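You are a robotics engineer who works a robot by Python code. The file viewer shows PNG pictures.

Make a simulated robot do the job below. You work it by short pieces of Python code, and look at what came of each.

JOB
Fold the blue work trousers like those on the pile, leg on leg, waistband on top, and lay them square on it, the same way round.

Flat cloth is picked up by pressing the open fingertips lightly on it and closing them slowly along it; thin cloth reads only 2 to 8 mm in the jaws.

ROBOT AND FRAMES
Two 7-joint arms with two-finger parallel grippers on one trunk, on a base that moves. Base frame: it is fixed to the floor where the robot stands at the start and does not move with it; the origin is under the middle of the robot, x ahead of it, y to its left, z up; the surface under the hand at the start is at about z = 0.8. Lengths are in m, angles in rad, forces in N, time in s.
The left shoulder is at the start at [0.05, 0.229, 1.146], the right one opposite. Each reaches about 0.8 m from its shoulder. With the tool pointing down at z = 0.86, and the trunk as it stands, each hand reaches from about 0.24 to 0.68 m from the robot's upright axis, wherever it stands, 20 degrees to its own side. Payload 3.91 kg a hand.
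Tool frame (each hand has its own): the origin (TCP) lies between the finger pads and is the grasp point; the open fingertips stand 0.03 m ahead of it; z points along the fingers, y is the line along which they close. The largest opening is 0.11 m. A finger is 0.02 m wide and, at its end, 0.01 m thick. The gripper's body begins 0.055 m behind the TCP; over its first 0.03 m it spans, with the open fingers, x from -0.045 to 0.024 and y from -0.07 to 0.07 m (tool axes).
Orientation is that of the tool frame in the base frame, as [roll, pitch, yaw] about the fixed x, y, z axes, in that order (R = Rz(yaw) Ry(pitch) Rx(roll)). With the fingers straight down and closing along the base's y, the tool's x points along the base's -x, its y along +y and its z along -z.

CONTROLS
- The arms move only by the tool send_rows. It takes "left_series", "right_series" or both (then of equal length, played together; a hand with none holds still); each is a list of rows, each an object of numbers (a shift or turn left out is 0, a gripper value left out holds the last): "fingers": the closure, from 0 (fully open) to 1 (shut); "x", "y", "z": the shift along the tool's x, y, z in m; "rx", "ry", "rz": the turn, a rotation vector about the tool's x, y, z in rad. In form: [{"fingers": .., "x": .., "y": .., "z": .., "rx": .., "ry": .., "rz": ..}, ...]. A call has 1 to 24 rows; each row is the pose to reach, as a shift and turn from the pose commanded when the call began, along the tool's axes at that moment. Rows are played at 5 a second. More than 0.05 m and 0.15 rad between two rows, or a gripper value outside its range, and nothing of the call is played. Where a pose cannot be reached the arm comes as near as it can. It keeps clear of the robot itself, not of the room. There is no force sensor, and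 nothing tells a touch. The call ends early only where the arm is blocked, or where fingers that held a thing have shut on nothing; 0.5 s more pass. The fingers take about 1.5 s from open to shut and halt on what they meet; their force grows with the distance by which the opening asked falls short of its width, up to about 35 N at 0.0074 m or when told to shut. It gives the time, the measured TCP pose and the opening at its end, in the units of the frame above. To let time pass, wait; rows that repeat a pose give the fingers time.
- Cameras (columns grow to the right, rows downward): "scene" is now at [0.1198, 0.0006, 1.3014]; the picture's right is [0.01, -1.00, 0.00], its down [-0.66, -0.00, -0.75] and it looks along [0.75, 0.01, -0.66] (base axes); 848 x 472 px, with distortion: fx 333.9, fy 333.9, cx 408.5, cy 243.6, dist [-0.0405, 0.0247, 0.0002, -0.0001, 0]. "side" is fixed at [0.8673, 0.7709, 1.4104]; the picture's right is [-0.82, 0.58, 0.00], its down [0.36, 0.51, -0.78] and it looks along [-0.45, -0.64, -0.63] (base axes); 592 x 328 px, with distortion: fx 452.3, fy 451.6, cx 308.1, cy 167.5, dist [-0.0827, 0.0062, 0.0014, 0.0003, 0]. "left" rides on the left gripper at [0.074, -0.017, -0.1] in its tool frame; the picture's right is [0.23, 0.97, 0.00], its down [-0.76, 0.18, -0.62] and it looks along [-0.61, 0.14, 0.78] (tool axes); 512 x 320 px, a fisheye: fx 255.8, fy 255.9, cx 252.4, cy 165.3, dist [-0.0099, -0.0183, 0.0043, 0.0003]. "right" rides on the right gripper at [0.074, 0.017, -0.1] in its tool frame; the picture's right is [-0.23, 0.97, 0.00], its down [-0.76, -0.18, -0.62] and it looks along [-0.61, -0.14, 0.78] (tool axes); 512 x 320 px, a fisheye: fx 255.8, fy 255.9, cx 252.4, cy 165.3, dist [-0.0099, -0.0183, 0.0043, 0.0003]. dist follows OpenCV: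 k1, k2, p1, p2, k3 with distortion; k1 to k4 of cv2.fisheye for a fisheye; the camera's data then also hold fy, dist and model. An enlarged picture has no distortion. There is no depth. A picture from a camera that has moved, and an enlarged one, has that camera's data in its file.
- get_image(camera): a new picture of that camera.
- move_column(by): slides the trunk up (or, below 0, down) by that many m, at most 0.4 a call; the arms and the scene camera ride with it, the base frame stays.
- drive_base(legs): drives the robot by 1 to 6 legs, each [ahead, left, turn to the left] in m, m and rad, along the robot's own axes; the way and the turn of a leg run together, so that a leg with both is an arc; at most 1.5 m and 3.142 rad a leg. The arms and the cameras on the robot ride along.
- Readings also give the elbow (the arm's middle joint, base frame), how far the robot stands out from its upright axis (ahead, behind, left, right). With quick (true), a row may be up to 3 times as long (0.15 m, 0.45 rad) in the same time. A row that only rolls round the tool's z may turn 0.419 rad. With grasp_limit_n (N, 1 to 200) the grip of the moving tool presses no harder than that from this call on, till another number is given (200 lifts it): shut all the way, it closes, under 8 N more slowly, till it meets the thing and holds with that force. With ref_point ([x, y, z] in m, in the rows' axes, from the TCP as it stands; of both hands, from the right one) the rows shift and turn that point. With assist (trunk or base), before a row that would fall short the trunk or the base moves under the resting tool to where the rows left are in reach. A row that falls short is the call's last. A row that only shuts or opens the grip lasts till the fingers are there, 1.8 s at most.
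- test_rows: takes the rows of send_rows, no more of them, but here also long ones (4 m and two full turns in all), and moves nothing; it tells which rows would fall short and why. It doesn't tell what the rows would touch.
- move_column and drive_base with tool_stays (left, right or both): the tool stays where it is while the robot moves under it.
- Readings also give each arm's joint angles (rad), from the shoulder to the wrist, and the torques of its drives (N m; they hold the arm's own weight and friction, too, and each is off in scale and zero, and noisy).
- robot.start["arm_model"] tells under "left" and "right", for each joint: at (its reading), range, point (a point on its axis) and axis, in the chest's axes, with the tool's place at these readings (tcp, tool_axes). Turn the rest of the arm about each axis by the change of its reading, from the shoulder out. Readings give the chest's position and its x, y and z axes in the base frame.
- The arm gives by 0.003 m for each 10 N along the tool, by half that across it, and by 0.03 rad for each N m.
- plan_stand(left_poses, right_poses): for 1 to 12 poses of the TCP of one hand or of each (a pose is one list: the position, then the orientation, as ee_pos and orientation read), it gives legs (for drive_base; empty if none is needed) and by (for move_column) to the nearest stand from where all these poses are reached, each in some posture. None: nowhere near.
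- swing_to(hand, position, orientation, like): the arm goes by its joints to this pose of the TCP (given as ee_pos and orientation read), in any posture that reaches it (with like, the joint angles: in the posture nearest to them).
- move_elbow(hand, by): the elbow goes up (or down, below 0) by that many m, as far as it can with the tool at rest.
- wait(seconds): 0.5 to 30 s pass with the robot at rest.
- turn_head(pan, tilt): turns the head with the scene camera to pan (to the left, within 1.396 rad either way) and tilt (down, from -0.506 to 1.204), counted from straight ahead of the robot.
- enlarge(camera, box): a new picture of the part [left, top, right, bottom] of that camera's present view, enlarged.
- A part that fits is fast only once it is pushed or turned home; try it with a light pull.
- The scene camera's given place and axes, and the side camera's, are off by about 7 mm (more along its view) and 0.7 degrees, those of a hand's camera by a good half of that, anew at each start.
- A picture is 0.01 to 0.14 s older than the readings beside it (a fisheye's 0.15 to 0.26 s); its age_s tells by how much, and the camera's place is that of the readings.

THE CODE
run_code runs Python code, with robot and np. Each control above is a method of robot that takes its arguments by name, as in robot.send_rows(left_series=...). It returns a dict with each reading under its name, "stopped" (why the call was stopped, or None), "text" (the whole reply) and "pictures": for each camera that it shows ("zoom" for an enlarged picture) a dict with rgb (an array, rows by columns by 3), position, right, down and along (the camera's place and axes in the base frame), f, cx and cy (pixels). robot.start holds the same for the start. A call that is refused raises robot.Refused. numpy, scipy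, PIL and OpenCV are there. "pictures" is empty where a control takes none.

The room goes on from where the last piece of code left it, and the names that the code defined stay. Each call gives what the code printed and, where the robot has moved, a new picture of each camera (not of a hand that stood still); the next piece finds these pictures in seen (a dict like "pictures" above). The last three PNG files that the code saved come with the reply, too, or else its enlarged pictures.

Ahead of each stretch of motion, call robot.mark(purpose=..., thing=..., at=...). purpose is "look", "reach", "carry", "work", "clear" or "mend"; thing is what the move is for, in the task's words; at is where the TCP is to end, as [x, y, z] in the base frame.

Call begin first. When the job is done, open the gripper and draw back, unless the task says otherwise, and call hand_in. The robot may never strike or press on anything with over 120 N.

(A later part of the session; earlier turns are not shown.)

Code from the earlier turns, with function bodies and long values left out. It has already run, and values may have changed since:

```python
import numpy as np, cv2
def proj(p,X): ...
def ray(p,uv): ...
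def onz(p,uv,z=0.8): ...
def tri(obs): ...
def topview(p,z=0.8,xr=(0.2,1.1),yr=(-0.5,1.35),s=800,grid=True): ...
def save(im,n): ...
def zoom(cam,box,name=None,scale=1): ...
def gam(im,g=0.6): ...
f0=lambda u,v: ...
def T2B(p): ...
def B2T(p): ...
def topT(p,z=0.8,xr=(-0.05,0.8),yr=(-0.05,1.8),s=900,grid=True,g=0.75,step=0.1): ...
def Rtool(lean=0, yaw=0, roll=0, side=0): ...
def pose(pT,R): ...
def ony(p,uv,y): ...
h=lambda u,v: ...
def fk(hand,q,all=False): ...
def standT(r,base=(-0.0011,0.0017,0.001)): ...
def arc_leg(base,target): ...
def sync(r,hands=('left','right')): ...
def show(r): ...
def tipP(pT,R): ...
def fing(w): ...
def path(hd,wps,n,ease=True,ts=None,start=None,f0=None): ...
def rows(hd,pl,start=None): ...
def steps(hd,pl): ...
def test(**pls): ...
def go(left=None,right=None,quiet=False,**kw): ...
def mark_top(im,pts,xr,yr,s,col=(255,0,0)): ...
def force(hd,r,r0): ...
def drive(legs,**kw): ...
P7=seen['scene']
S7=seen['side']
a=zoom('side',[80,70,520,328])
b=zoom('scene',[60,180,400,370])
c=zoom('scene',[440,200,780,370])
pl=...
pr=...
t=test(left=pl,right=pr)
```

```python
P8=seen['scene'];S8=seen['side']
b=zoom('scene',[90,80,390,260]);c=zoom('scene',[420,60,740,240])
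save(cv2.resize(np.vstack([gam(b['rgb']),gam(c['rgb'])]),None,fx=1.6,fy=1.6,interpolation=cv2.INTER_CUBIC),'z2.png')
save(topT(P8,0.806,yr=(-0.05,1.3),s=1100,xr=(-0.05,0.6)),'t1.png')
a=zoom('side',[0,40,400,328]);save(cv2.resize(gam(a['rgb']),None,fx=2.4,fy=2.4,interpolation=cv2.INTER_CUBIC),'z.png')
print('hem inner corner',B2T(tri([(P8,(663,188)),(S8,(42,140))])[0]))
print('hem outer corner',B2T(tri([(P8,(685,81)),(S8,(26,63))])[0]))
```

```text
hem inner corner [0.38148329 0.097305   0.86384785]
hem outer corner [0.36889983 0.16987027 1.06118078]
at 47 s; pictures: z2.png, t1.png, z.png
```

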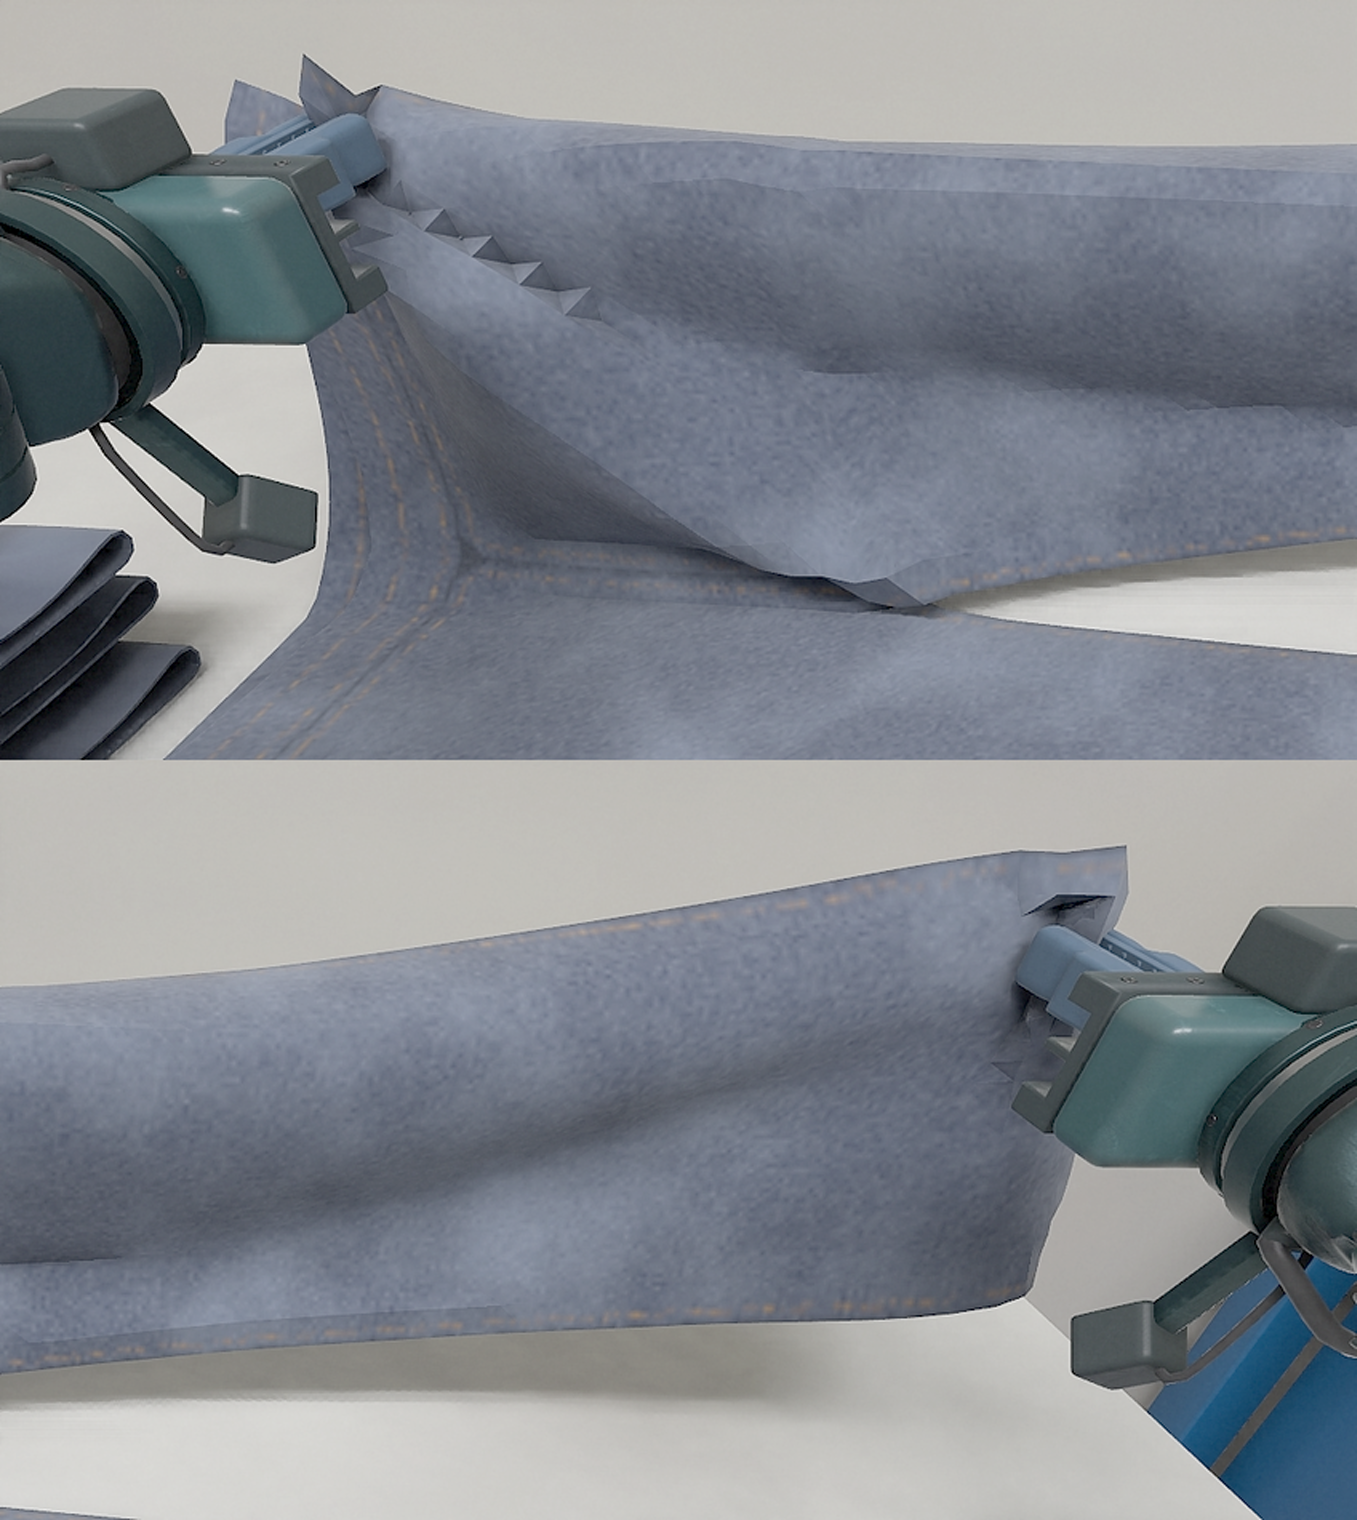

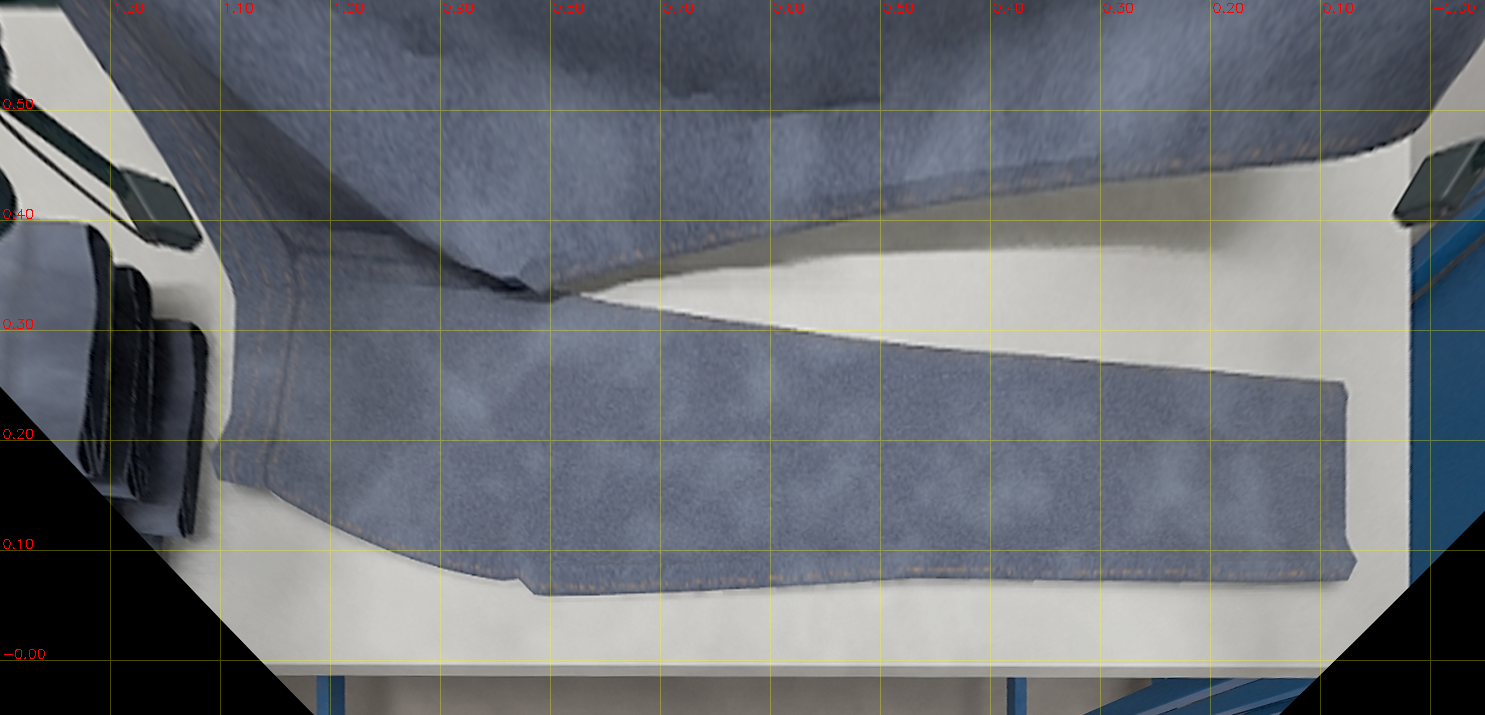

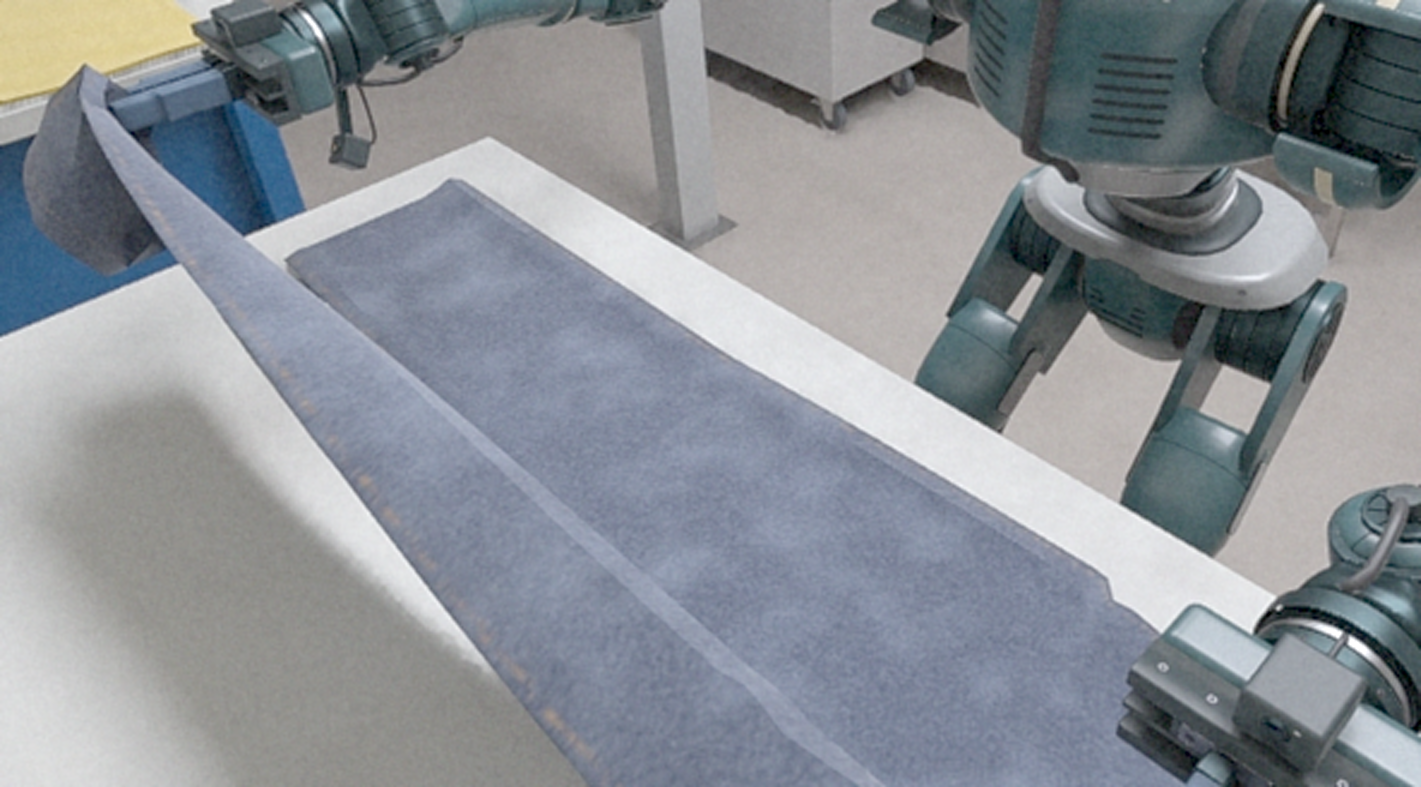

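```python
robot.mark(purpose="work",thing="fold the trousers leg on leg",at=list(map(float,T2B([0.11,0.988,0.87]))))
pl=path('left',[(*tipP([0.338,0.989,0.985],Rtool(87,0)),1),(*tipP([0.303,0.989,0.955],Rtool(85,-1)),1),(*tipP([0.262,0.989,0.925],Rtool(82,-3)),1)],11,ts=[0.36,0.68,1])
pr=path('right',[(*tipP([0.308,0.166,1.008],Rtool(88,0)),1),(*tipP([0.275,0.166,0.972],Rtool(85,0)),1),(*tipP([0.232,0.166,0.93],Rtool(82,0)),1)],11,ts=[0.36,0.68,1])
t=test(left=pl,right=pr)
if 'every row' in t['text']: r=go(pl,pr)
def views(z=0.815,yr=(-0.05,1.3),xr=(-0.05,0.5),side=(60,50,520,328)):
    global PS,SS
    PS=robot.get_image(camera='scene')['pictures']['scene'];SS=robot.get_image(camera='side')['pictures']['side']
    save(np.vstack([topT(PS,z,yr=yr,s=1100,xr=xr),topT(SS,z,yr=yr,s=1100,xr=xr)]),'t1.png')
    if side:
        a=zoom('side',list(side));save(cv2.resize(gam(a['rgb']),None,fx=2.4,fy=2.4,interpolation=cv2.INTER_CUBIC),'z.png')
views()
```

```text
{'left': (np.float64(0.0169), 0.021), 'right': (np.float64(0.0188), 0.02)}
every row is in reach
t 49.1 stopped None base T [-0.29   0.584] 0.62 chest z 1.0463
  left tcp [0.2317 0.9873 0.9272] tip [0.2614 0.9856 0.9231] w 0.0042 elbow [-0.214  1.124  1.041] q [1.7, 1.541, -2.023, 2.049, -0.417, -0.476, 1.939] tau [6.92, -0.09, 6.75, -0.8, -0.37, -0.95, -0.03]
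  right tcp [0.2015 0.1684 0.9323] tip [0.2312 0.1683 0.9281] w 0.0055 elbow [-0.267  0.095  0.881] q [-0.304, 0.977, 0.356, 2.154, -2.719, 0.539, -2.51] tau [6.03, 7.66, 7.23, 2.57, -0.65, -0.44, 0.03]
  err left [-0.6 -3.2 -2. ] rot [ 0.005 -0.003 -0.001]
  err right [-0.7  2.4 -1.9] rot [ 0.005  0.    -0.003]
at 50 s; pictures: scene, right, left, side, t1.png, z.png
```

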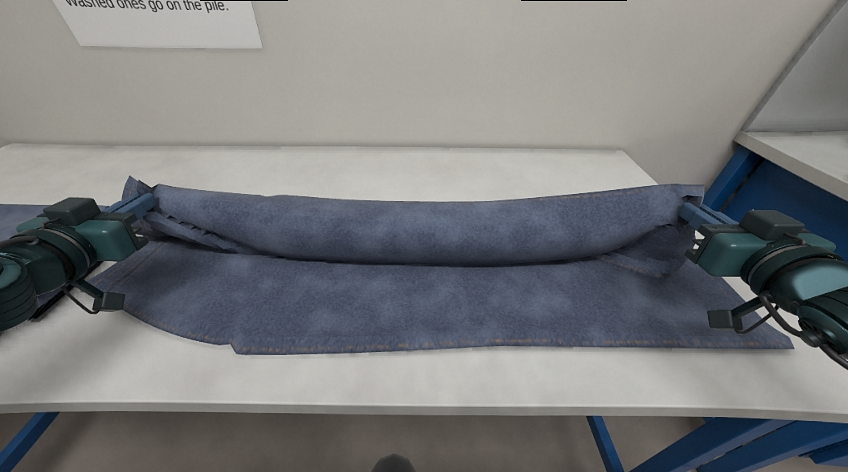

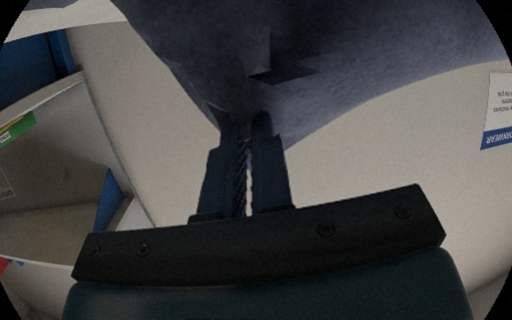

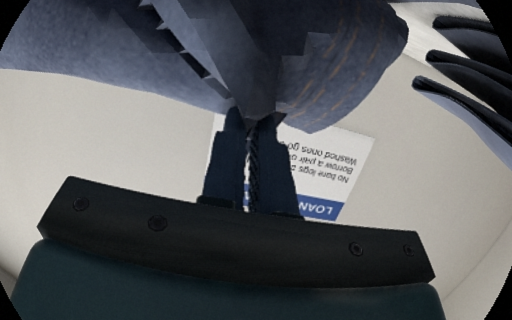

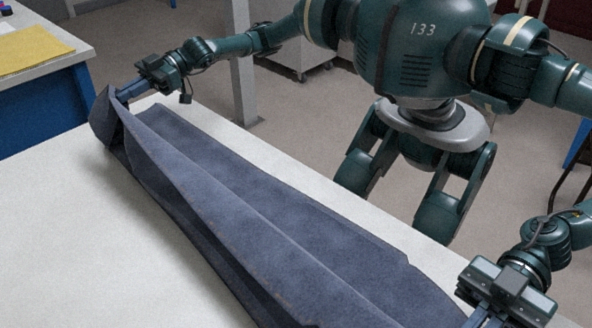

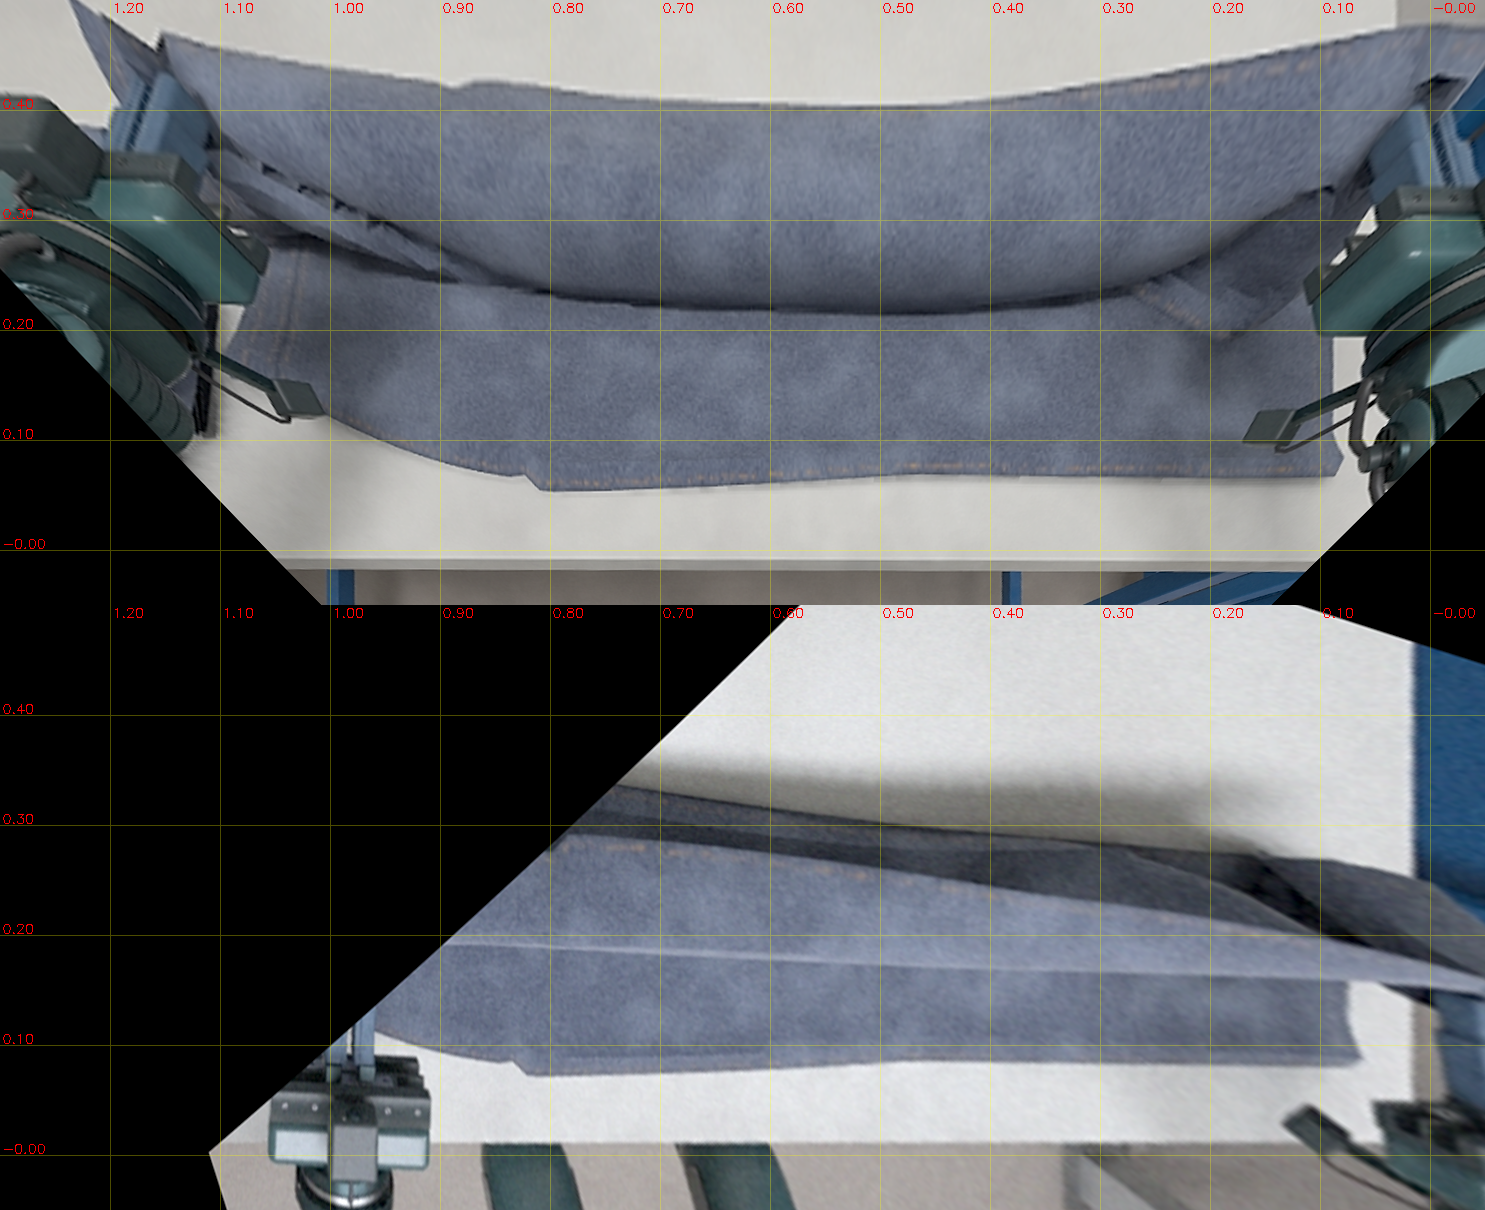

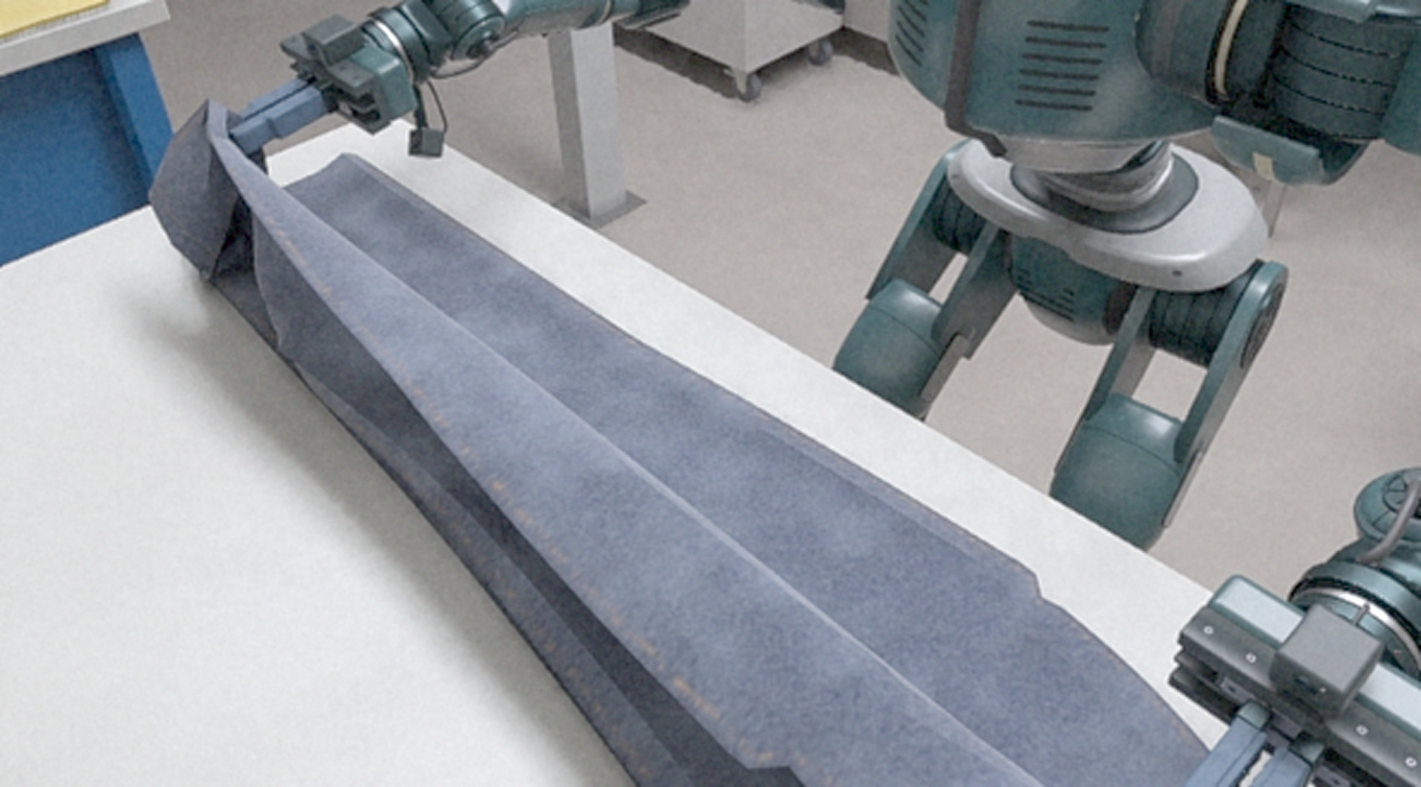

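```python
pl=path('left',[(*tipP([0.20,0.989,0.897],Rtool(79,-5)),1),(*tipP([0.145,0.989,0.878],Rtool(75,-7)),1)],9)
pr=path('right',[(*tipP([0.17,0.165,0.90],Rtool(80,1)),1),(*tipP([0.105,0.164,0.875],Rtool(78,2)),1)],9)
t=test(left=pl,right=pr)
if 'every row' in t['text']: r=go(pl,pr)
views()
```

```text
{'left': (np.float64(0.018), 0.024), 'right': (np.float64(0.0199), 0.011)}
every row is in reach
t 52.4 stopped None base T [-0.29   0.584] 0.62 chest z 1.0462
  left tcp [0.1162 0.9893 0.8842] tip [0.145  0.9856 0.8766] w 0.0042 elbow [-0.332  1.111  1.034] q [1.606, 1.918, -2.053, 2.295, -0.492, -0.291, 1.831] tau [2.55, 0.44, 5.76, 0.04, -0.29, -0.74, 0.01]
  right tcp [0.0747 0.165  0.8802] tip [0.104  0.1659 0.8739] w 0.0055 elbow [-0.411  0.131  0.921] q [-1.014, 0.761, 0.778, 2.374, -2.571, 0.272, -2.683] tau [-0.3, 2.76, 6.48, 2.11, -0.2, -0.68, 0.0]
  err left [-0.  -3.2 -1.6] rot [ 0.006 -0.004  0.003]
  err right [-1.  2. -1.] rot [ 0.004  0.002 -0.007]
at 54 s; pictures: scene, right, left, side, t1.png, z.png
```

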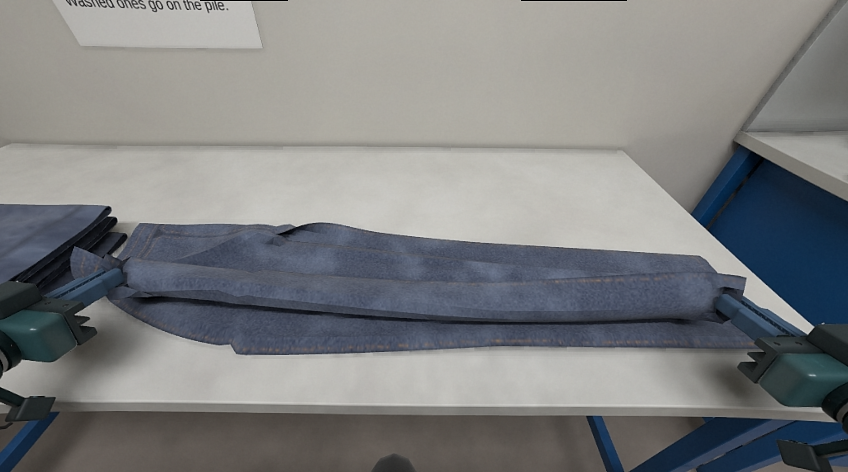

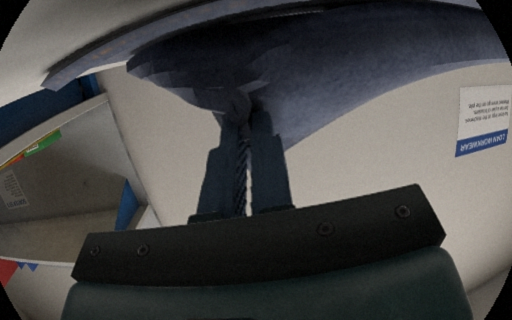

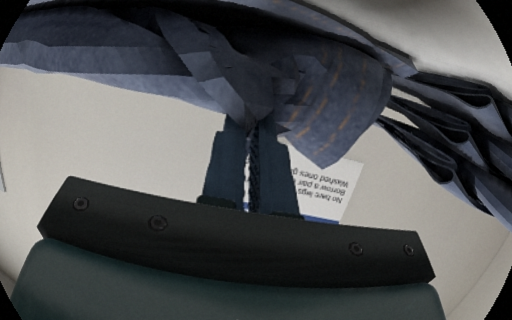

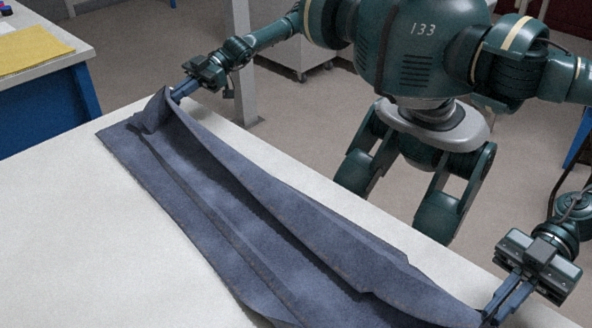

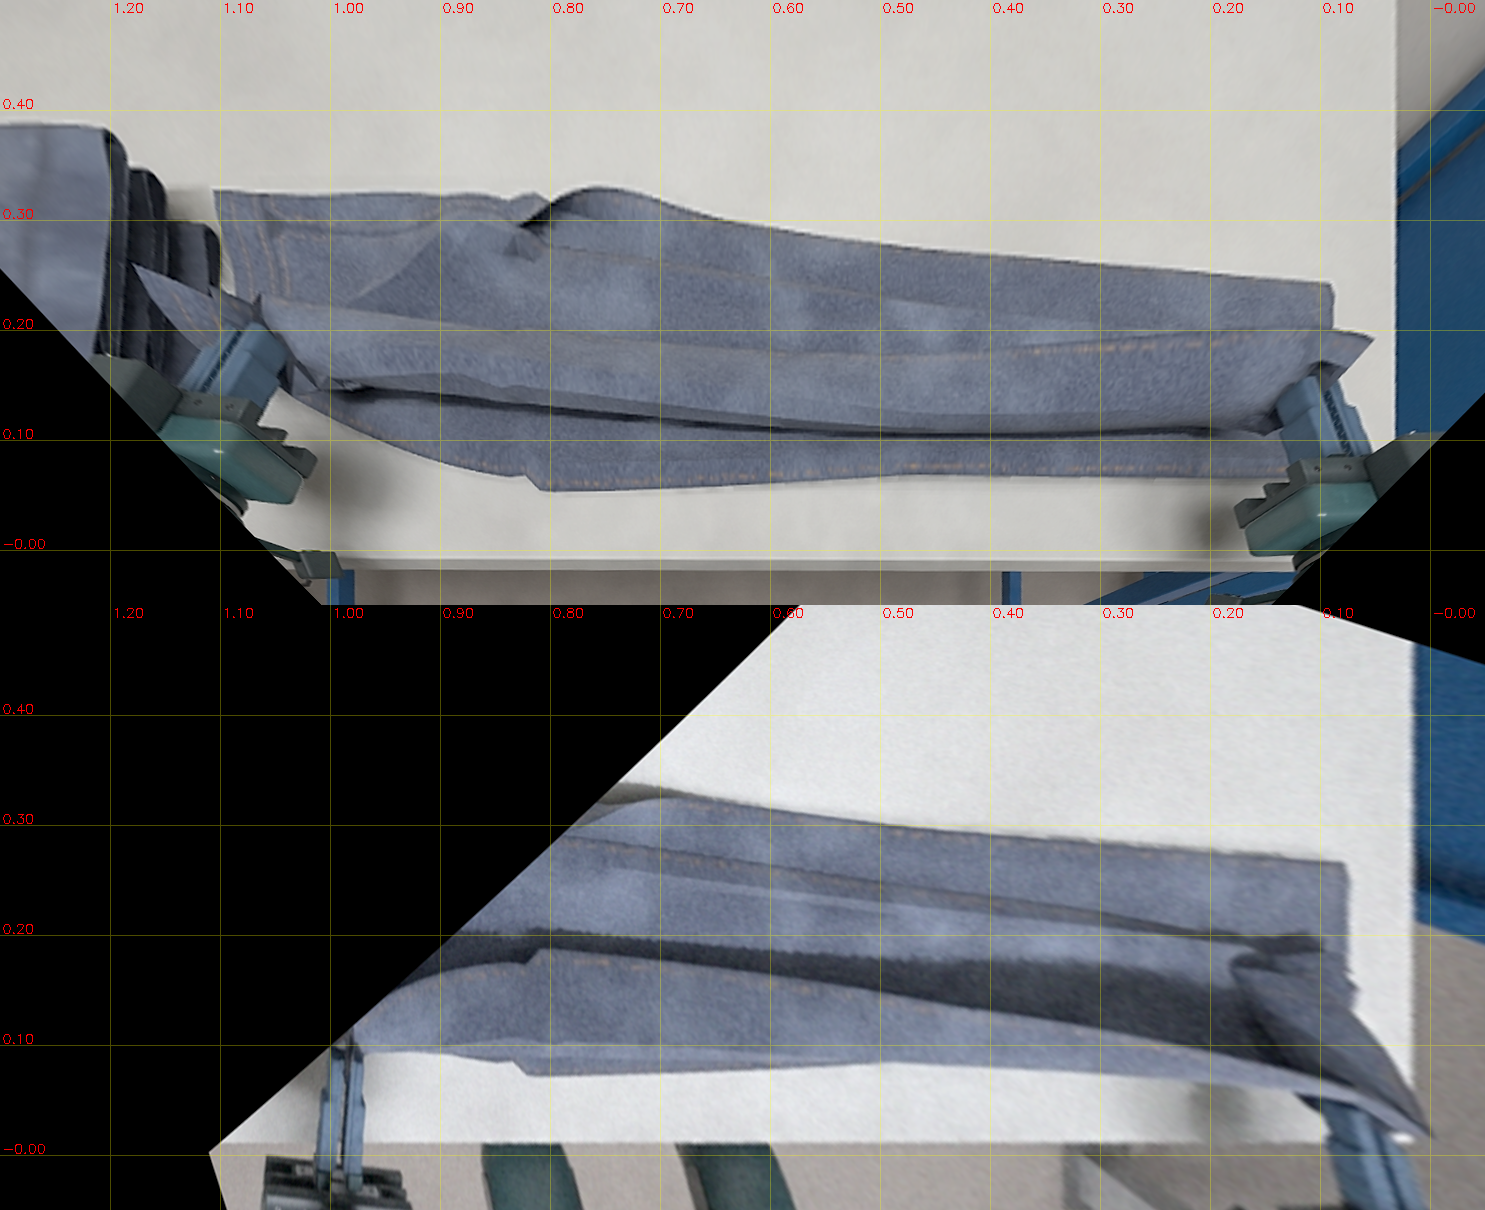

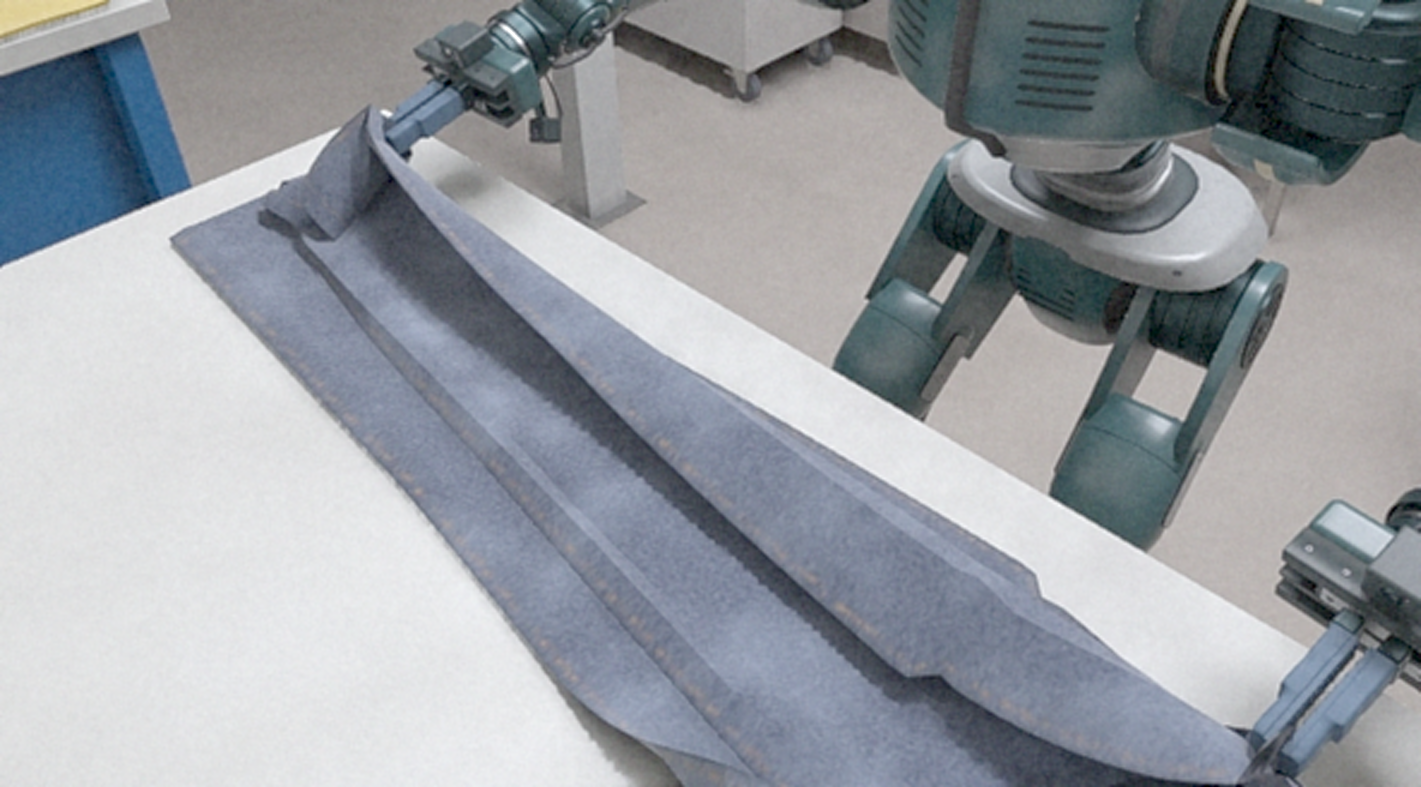

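```python
robot.mark(purpose="mend",thing="upper leg of the trousers, dragged too near",at=list(map(float,T2B([0.20,0.988,0.89]))))
pl=path('left',[(*tipP([0.21,0.989,0.95],Rtool(80,-4)),1),(*tipP([0.29,0.989,1.0],Rtool(85,-1)),1),(*tipP([0.385,0.989,1.012],Rtool(88,0)),1)],13)
pr=path('right',[(*tipP([0.18,0.165,0.955],Rtool(82,1)),1),(*tipP([0.26,0.166,1.005],Rtool(86,0)),1),(*tipP([0.35,0.166,1.02],Rtool(89,0)),1)],13)
t=test(left=pl,right=pr)
assert 'every row' in t['text']
r=go(pl,pr)
pl=path('left',[(*tipP([0.345,0.989,0.982],Rtool(87,0)),1),(*tipP([0.312,0.989,0.952],Rtool(85,-1)),1),(*tipP([0.272,0.989,0.92],Rtool(81,-3)),1),(*tipP([0.232,0.989,0.892],Rtool(76,-5)),1)],14,ts=[0.26,0.5,0.76,1])
pr=path('right',[(*tipP([0.308,0.166,1.003],Rtool(88,0)),1),(*tipP([0.278,0.166,0.97],Rtool(85,0)),1),(*tipP([0.238,0.166,0.928],Rtool(81,0)),1),(*tipP([0.198,0.166,0.892],Rtool(76,0)),1)],14,ts=[0.26,0.5,0.76,1])
t=test(left=pl,right=pr)
assert 'every row' in t['text']
r=go(pl,pr)
views()
```

```text
{'left': (np.float64(0.0296), 0.031), 'right': (np.float64(0.0304), 0.023)}
every row is in reach
t 56.6 stopped None base T [-0.29   0.584] 0.62 chest z 1.0461
  left tcp [0.3545 0.9843 1.0115] tip [0.3844 0.9841 1.0103] w 0.0042 elbow [-0.114  1.098  1.04 ] q [1.527, 1.206, -1.599, 1.663, -0.077, -0.445, 1.648] tau [12.08, 2.57, 7.46, -1.54, -0.51, -0.94, -0.03]
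  right tcp [0.3204 0.1692 1.0176] tip [0.3504 0.1691 1.017 ] w 0.0057 elbow [-0.14   0.095  0.91 ] q [0.497, 1.023, -0.22, 1.791, -2.704, 0.538, -2.503] tau [10.4, 8.63, 8.27, 2.07, -0.68, -0.53, 0.06]
  err left [-0.6 -4.7 -1.5] rot [0.007 0.004 0.001]
  err right [ 0.4  3.2 -2.9] rot [0.004 0.001 0.002]
{'left': (np.float64(0.0176), 0.03), 'right': (np.float64(0.02), 0.028)}
every row is in reach
t 60.5 stopped None base T [-0.29   0.584] 0.62 chest z 1.0461
  left tcp [0.2029 0.9883 0.8984] tip [0.2319 0.9855 0.8912] w 0.0042 elbow [-0.239  1.126  1.044] q [1.237, 1.618, -1.607, 2.1, -0.328, -0.4, 1.833] tau [5.52, 4.32, 6.48, 0.02, -0.26, -0.84, -0.05]
  right tcp [0.1681 0.1677 0.8975] tip [0.1972 0.1677 0.8902] w 0.0055 elbow [-0.304  0.096  0.892] q [-0.524, 0.97, 0.478, 2.217, -2.667, 0.541, -2.529] tau [3.91, 7.67, 6.81, 2.31, -0.46, -0.39, 0.04]
  err left [-0.1 -3.3 -0.9] rot [ 0.008 -0.002  0.003]
  err right [-0.8  1.7 -1.8] rot [ 0.  0. -0.]
at 62 s; pictures: scene, right, left, side, t1.png, z.png
```

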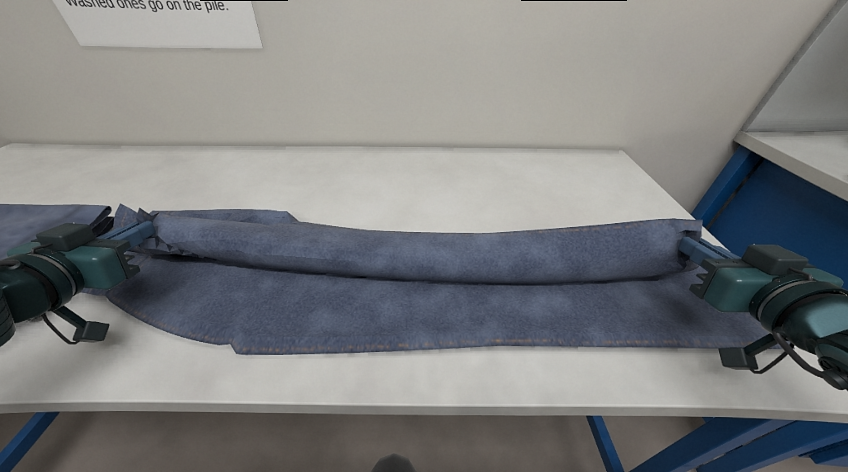

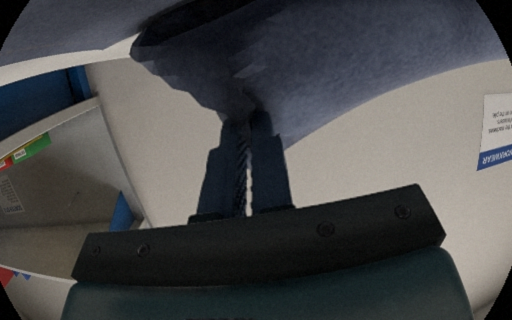

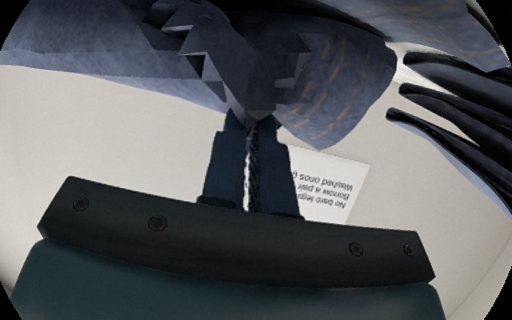

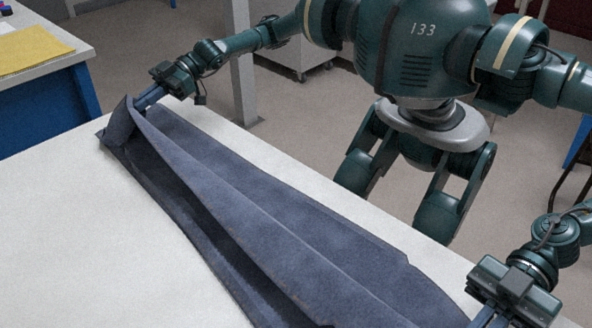

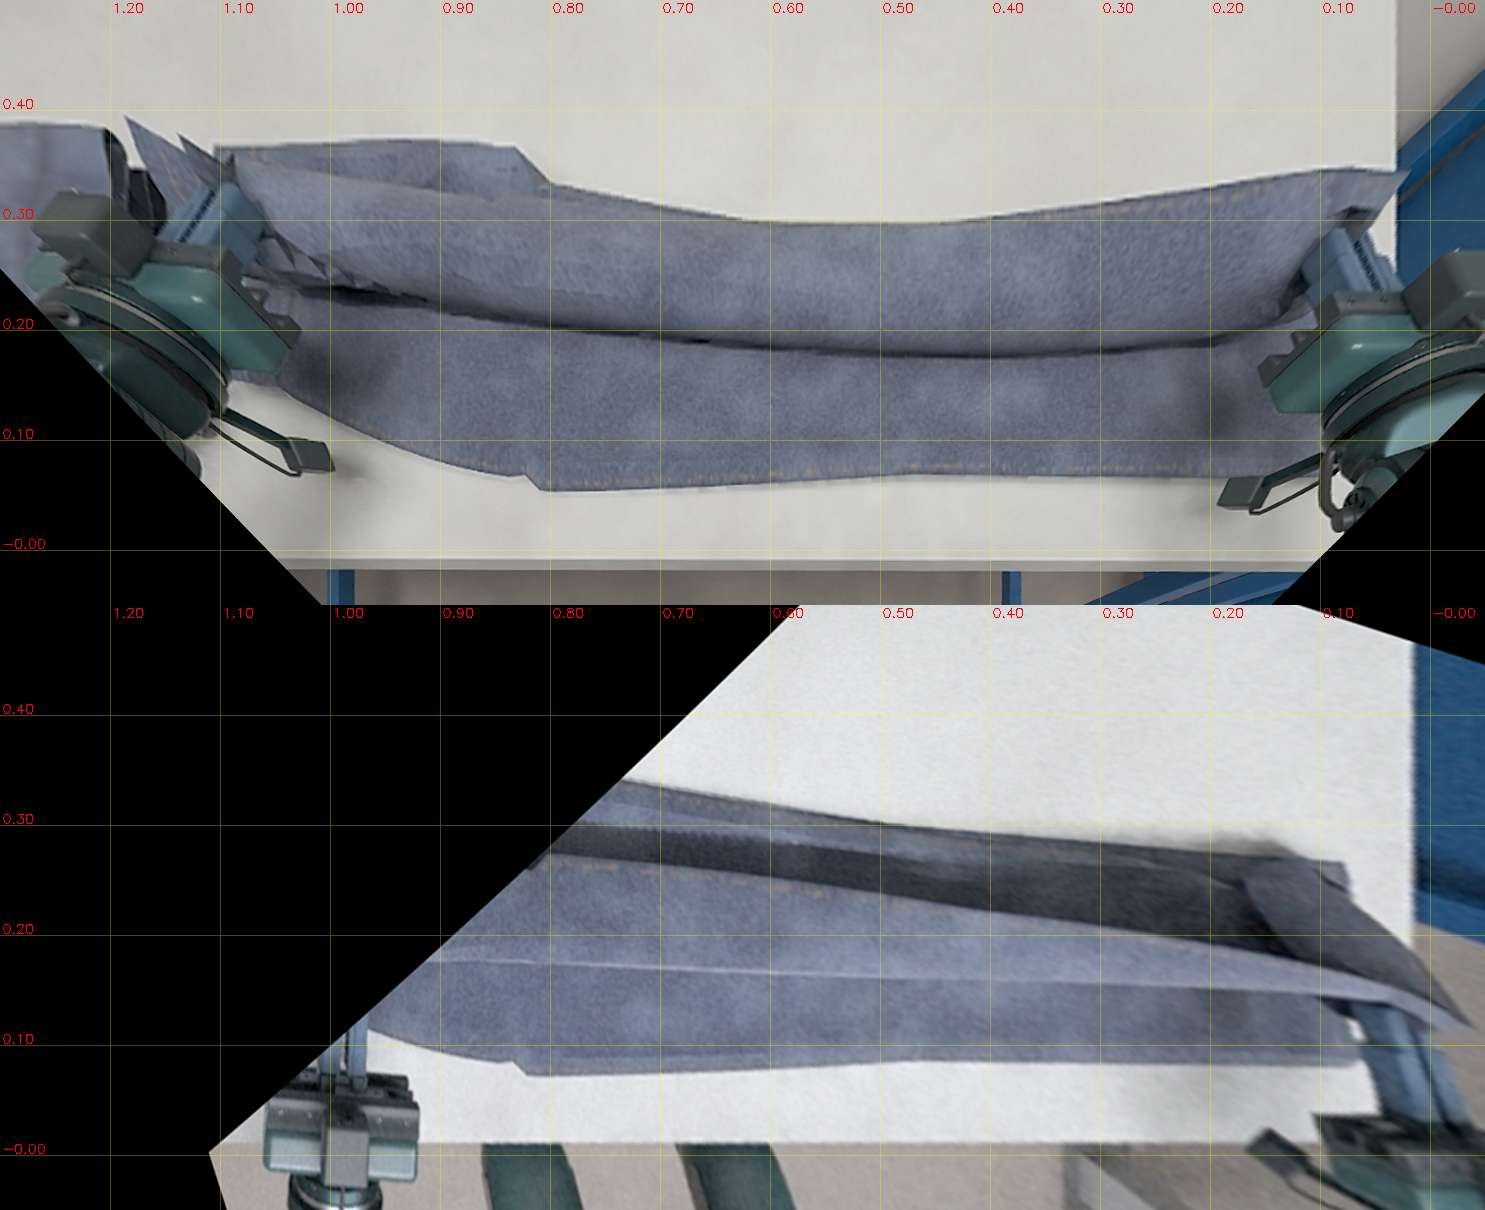

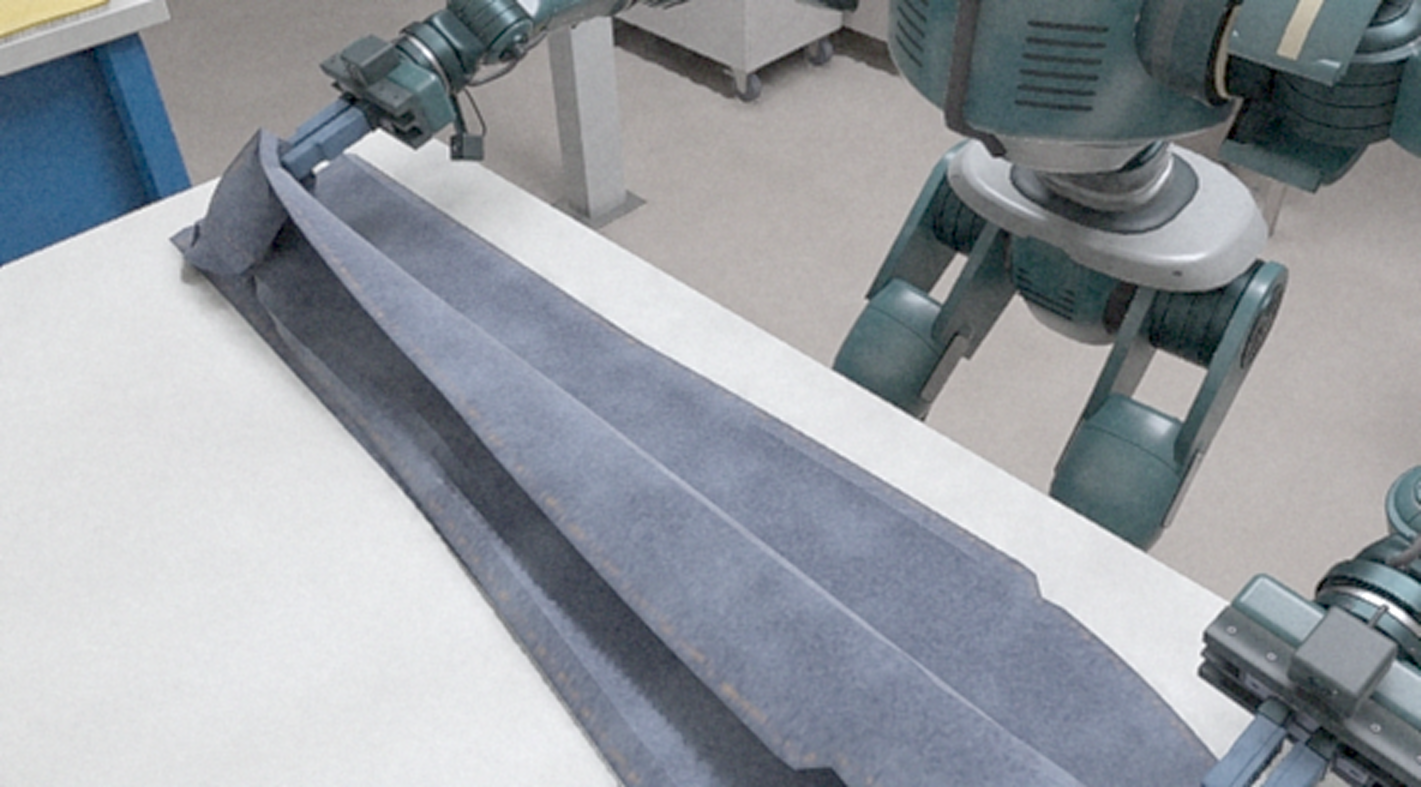

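```python
robot.mark(purpose="clear",thing="upper leg of the trousers",at=list(map(float,T2B([0.02,1.03,0.91]))))
pl=path('left',[(*tipP([0.215,0.989,0.882],Rtool(74,-5)),1)],3)
pr=path('right',[(*tipP([0.183,0.166,0.882],Rtool(74,0)),1)],3)
pl+=[(pl[-1][0],pl[-1][1],0.55)];pr+=[(pr[-1][0],pr[-1][1],0.55)]
pl+=path('left',[(*tipP([0.14,0.995,0.878],Rtool(68,-5)),0.55),(*tipP([0.05,1.025,0.89],Rtool(52,-5)),0.55)],10,start=pl[-1],f0=0.55)
pr+=path('right',[(*tipP([0.11,0.155,0.878],Rtool(68,0)),0.55),(*tipP([0.03,0.115,0.89],Rtool(52,0)),0.55)],10,start=pr[-1],f0=0.55)
t=test(left=pl,right=pr)
assert 'every row' in t['text']
r=go(pl,pr)
views()
```

```text
{'left': (np.float64(0.0213), 0.065), 'right': (np.float64(0.0201), 0.065)}
right hand would fall short: row 12, 13, 14 (row 12: joint 1, 7 at its end (1 is at the shoulder); short by 0.005 m and 0.017 rad; another posture of the arm reaches the last pose; with assist the robot looks for a place from which the rows are in reach)
Traceback (most recent call last):
  File "code32", line 9, in <module>
    assert 'every row' in t['text']
           ^^^^^^^^^^^^^^^^^^^^^^^^
AssertionError
at 62 s; pictures: scene, side
```

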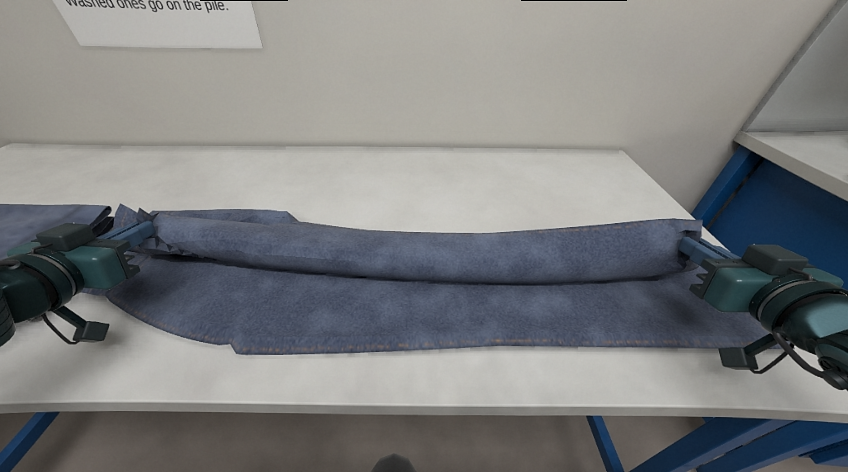

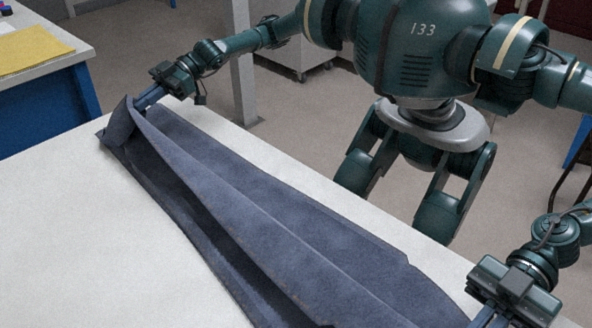

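```python
pl=path('left',[(*tipP([0.215,0.989,0.882],Rtool(74,-5)),1)],3)
pr=path('right',[(*tipP([0.183,0.166,0.882],Rtool(74,0)),1)],3)
pl+=[(pl[-1][0],pl[-1][1],0.55)];pr+=[(pr[-1][0],pr[-1][1],0.55)]
pl+=path('left',[(*tipP([0.15,0.995,0.878],Rtool(68,-5)),0.55),(*tipP([0.08,1.015,0.885],Rtool(58,-5)),0.55)],9,start=pl[-1],f0=0.55)
pr+=path('right',[(*tipP([0.12,0.155,0.878],Rtool(72,0)),0.55),(*tipP([0.065,0.12,0.88],Rtool(68,0)),0.55)],9,start=pr[-1],f0=0.55)
t=test(left=pl,right=pr)
assert 'every row' in t['text']
r=go(pl,pr)
views()
```

```text
{'left': (np.float64(0.0194), 0.046), 'right': (np.float64(0.0178), 0.019)}
right hand would fall short: row 13 (row 13: joint 1, 7 at its end (1 is at the shoulder); short by 0.011 m and 0.017 rad; another posture of the arm reaches the last pose; with assist the robot looks for a place from which the rows are in reach)
Traceback (most recent call last):
  File "code33", line 8, in <module>
    assert 'every row' in t['text']
           ^^^^^^^^^^^^^^^^^^^^^^^^
AssertionError
at 62 s; pictures: scene, side
```

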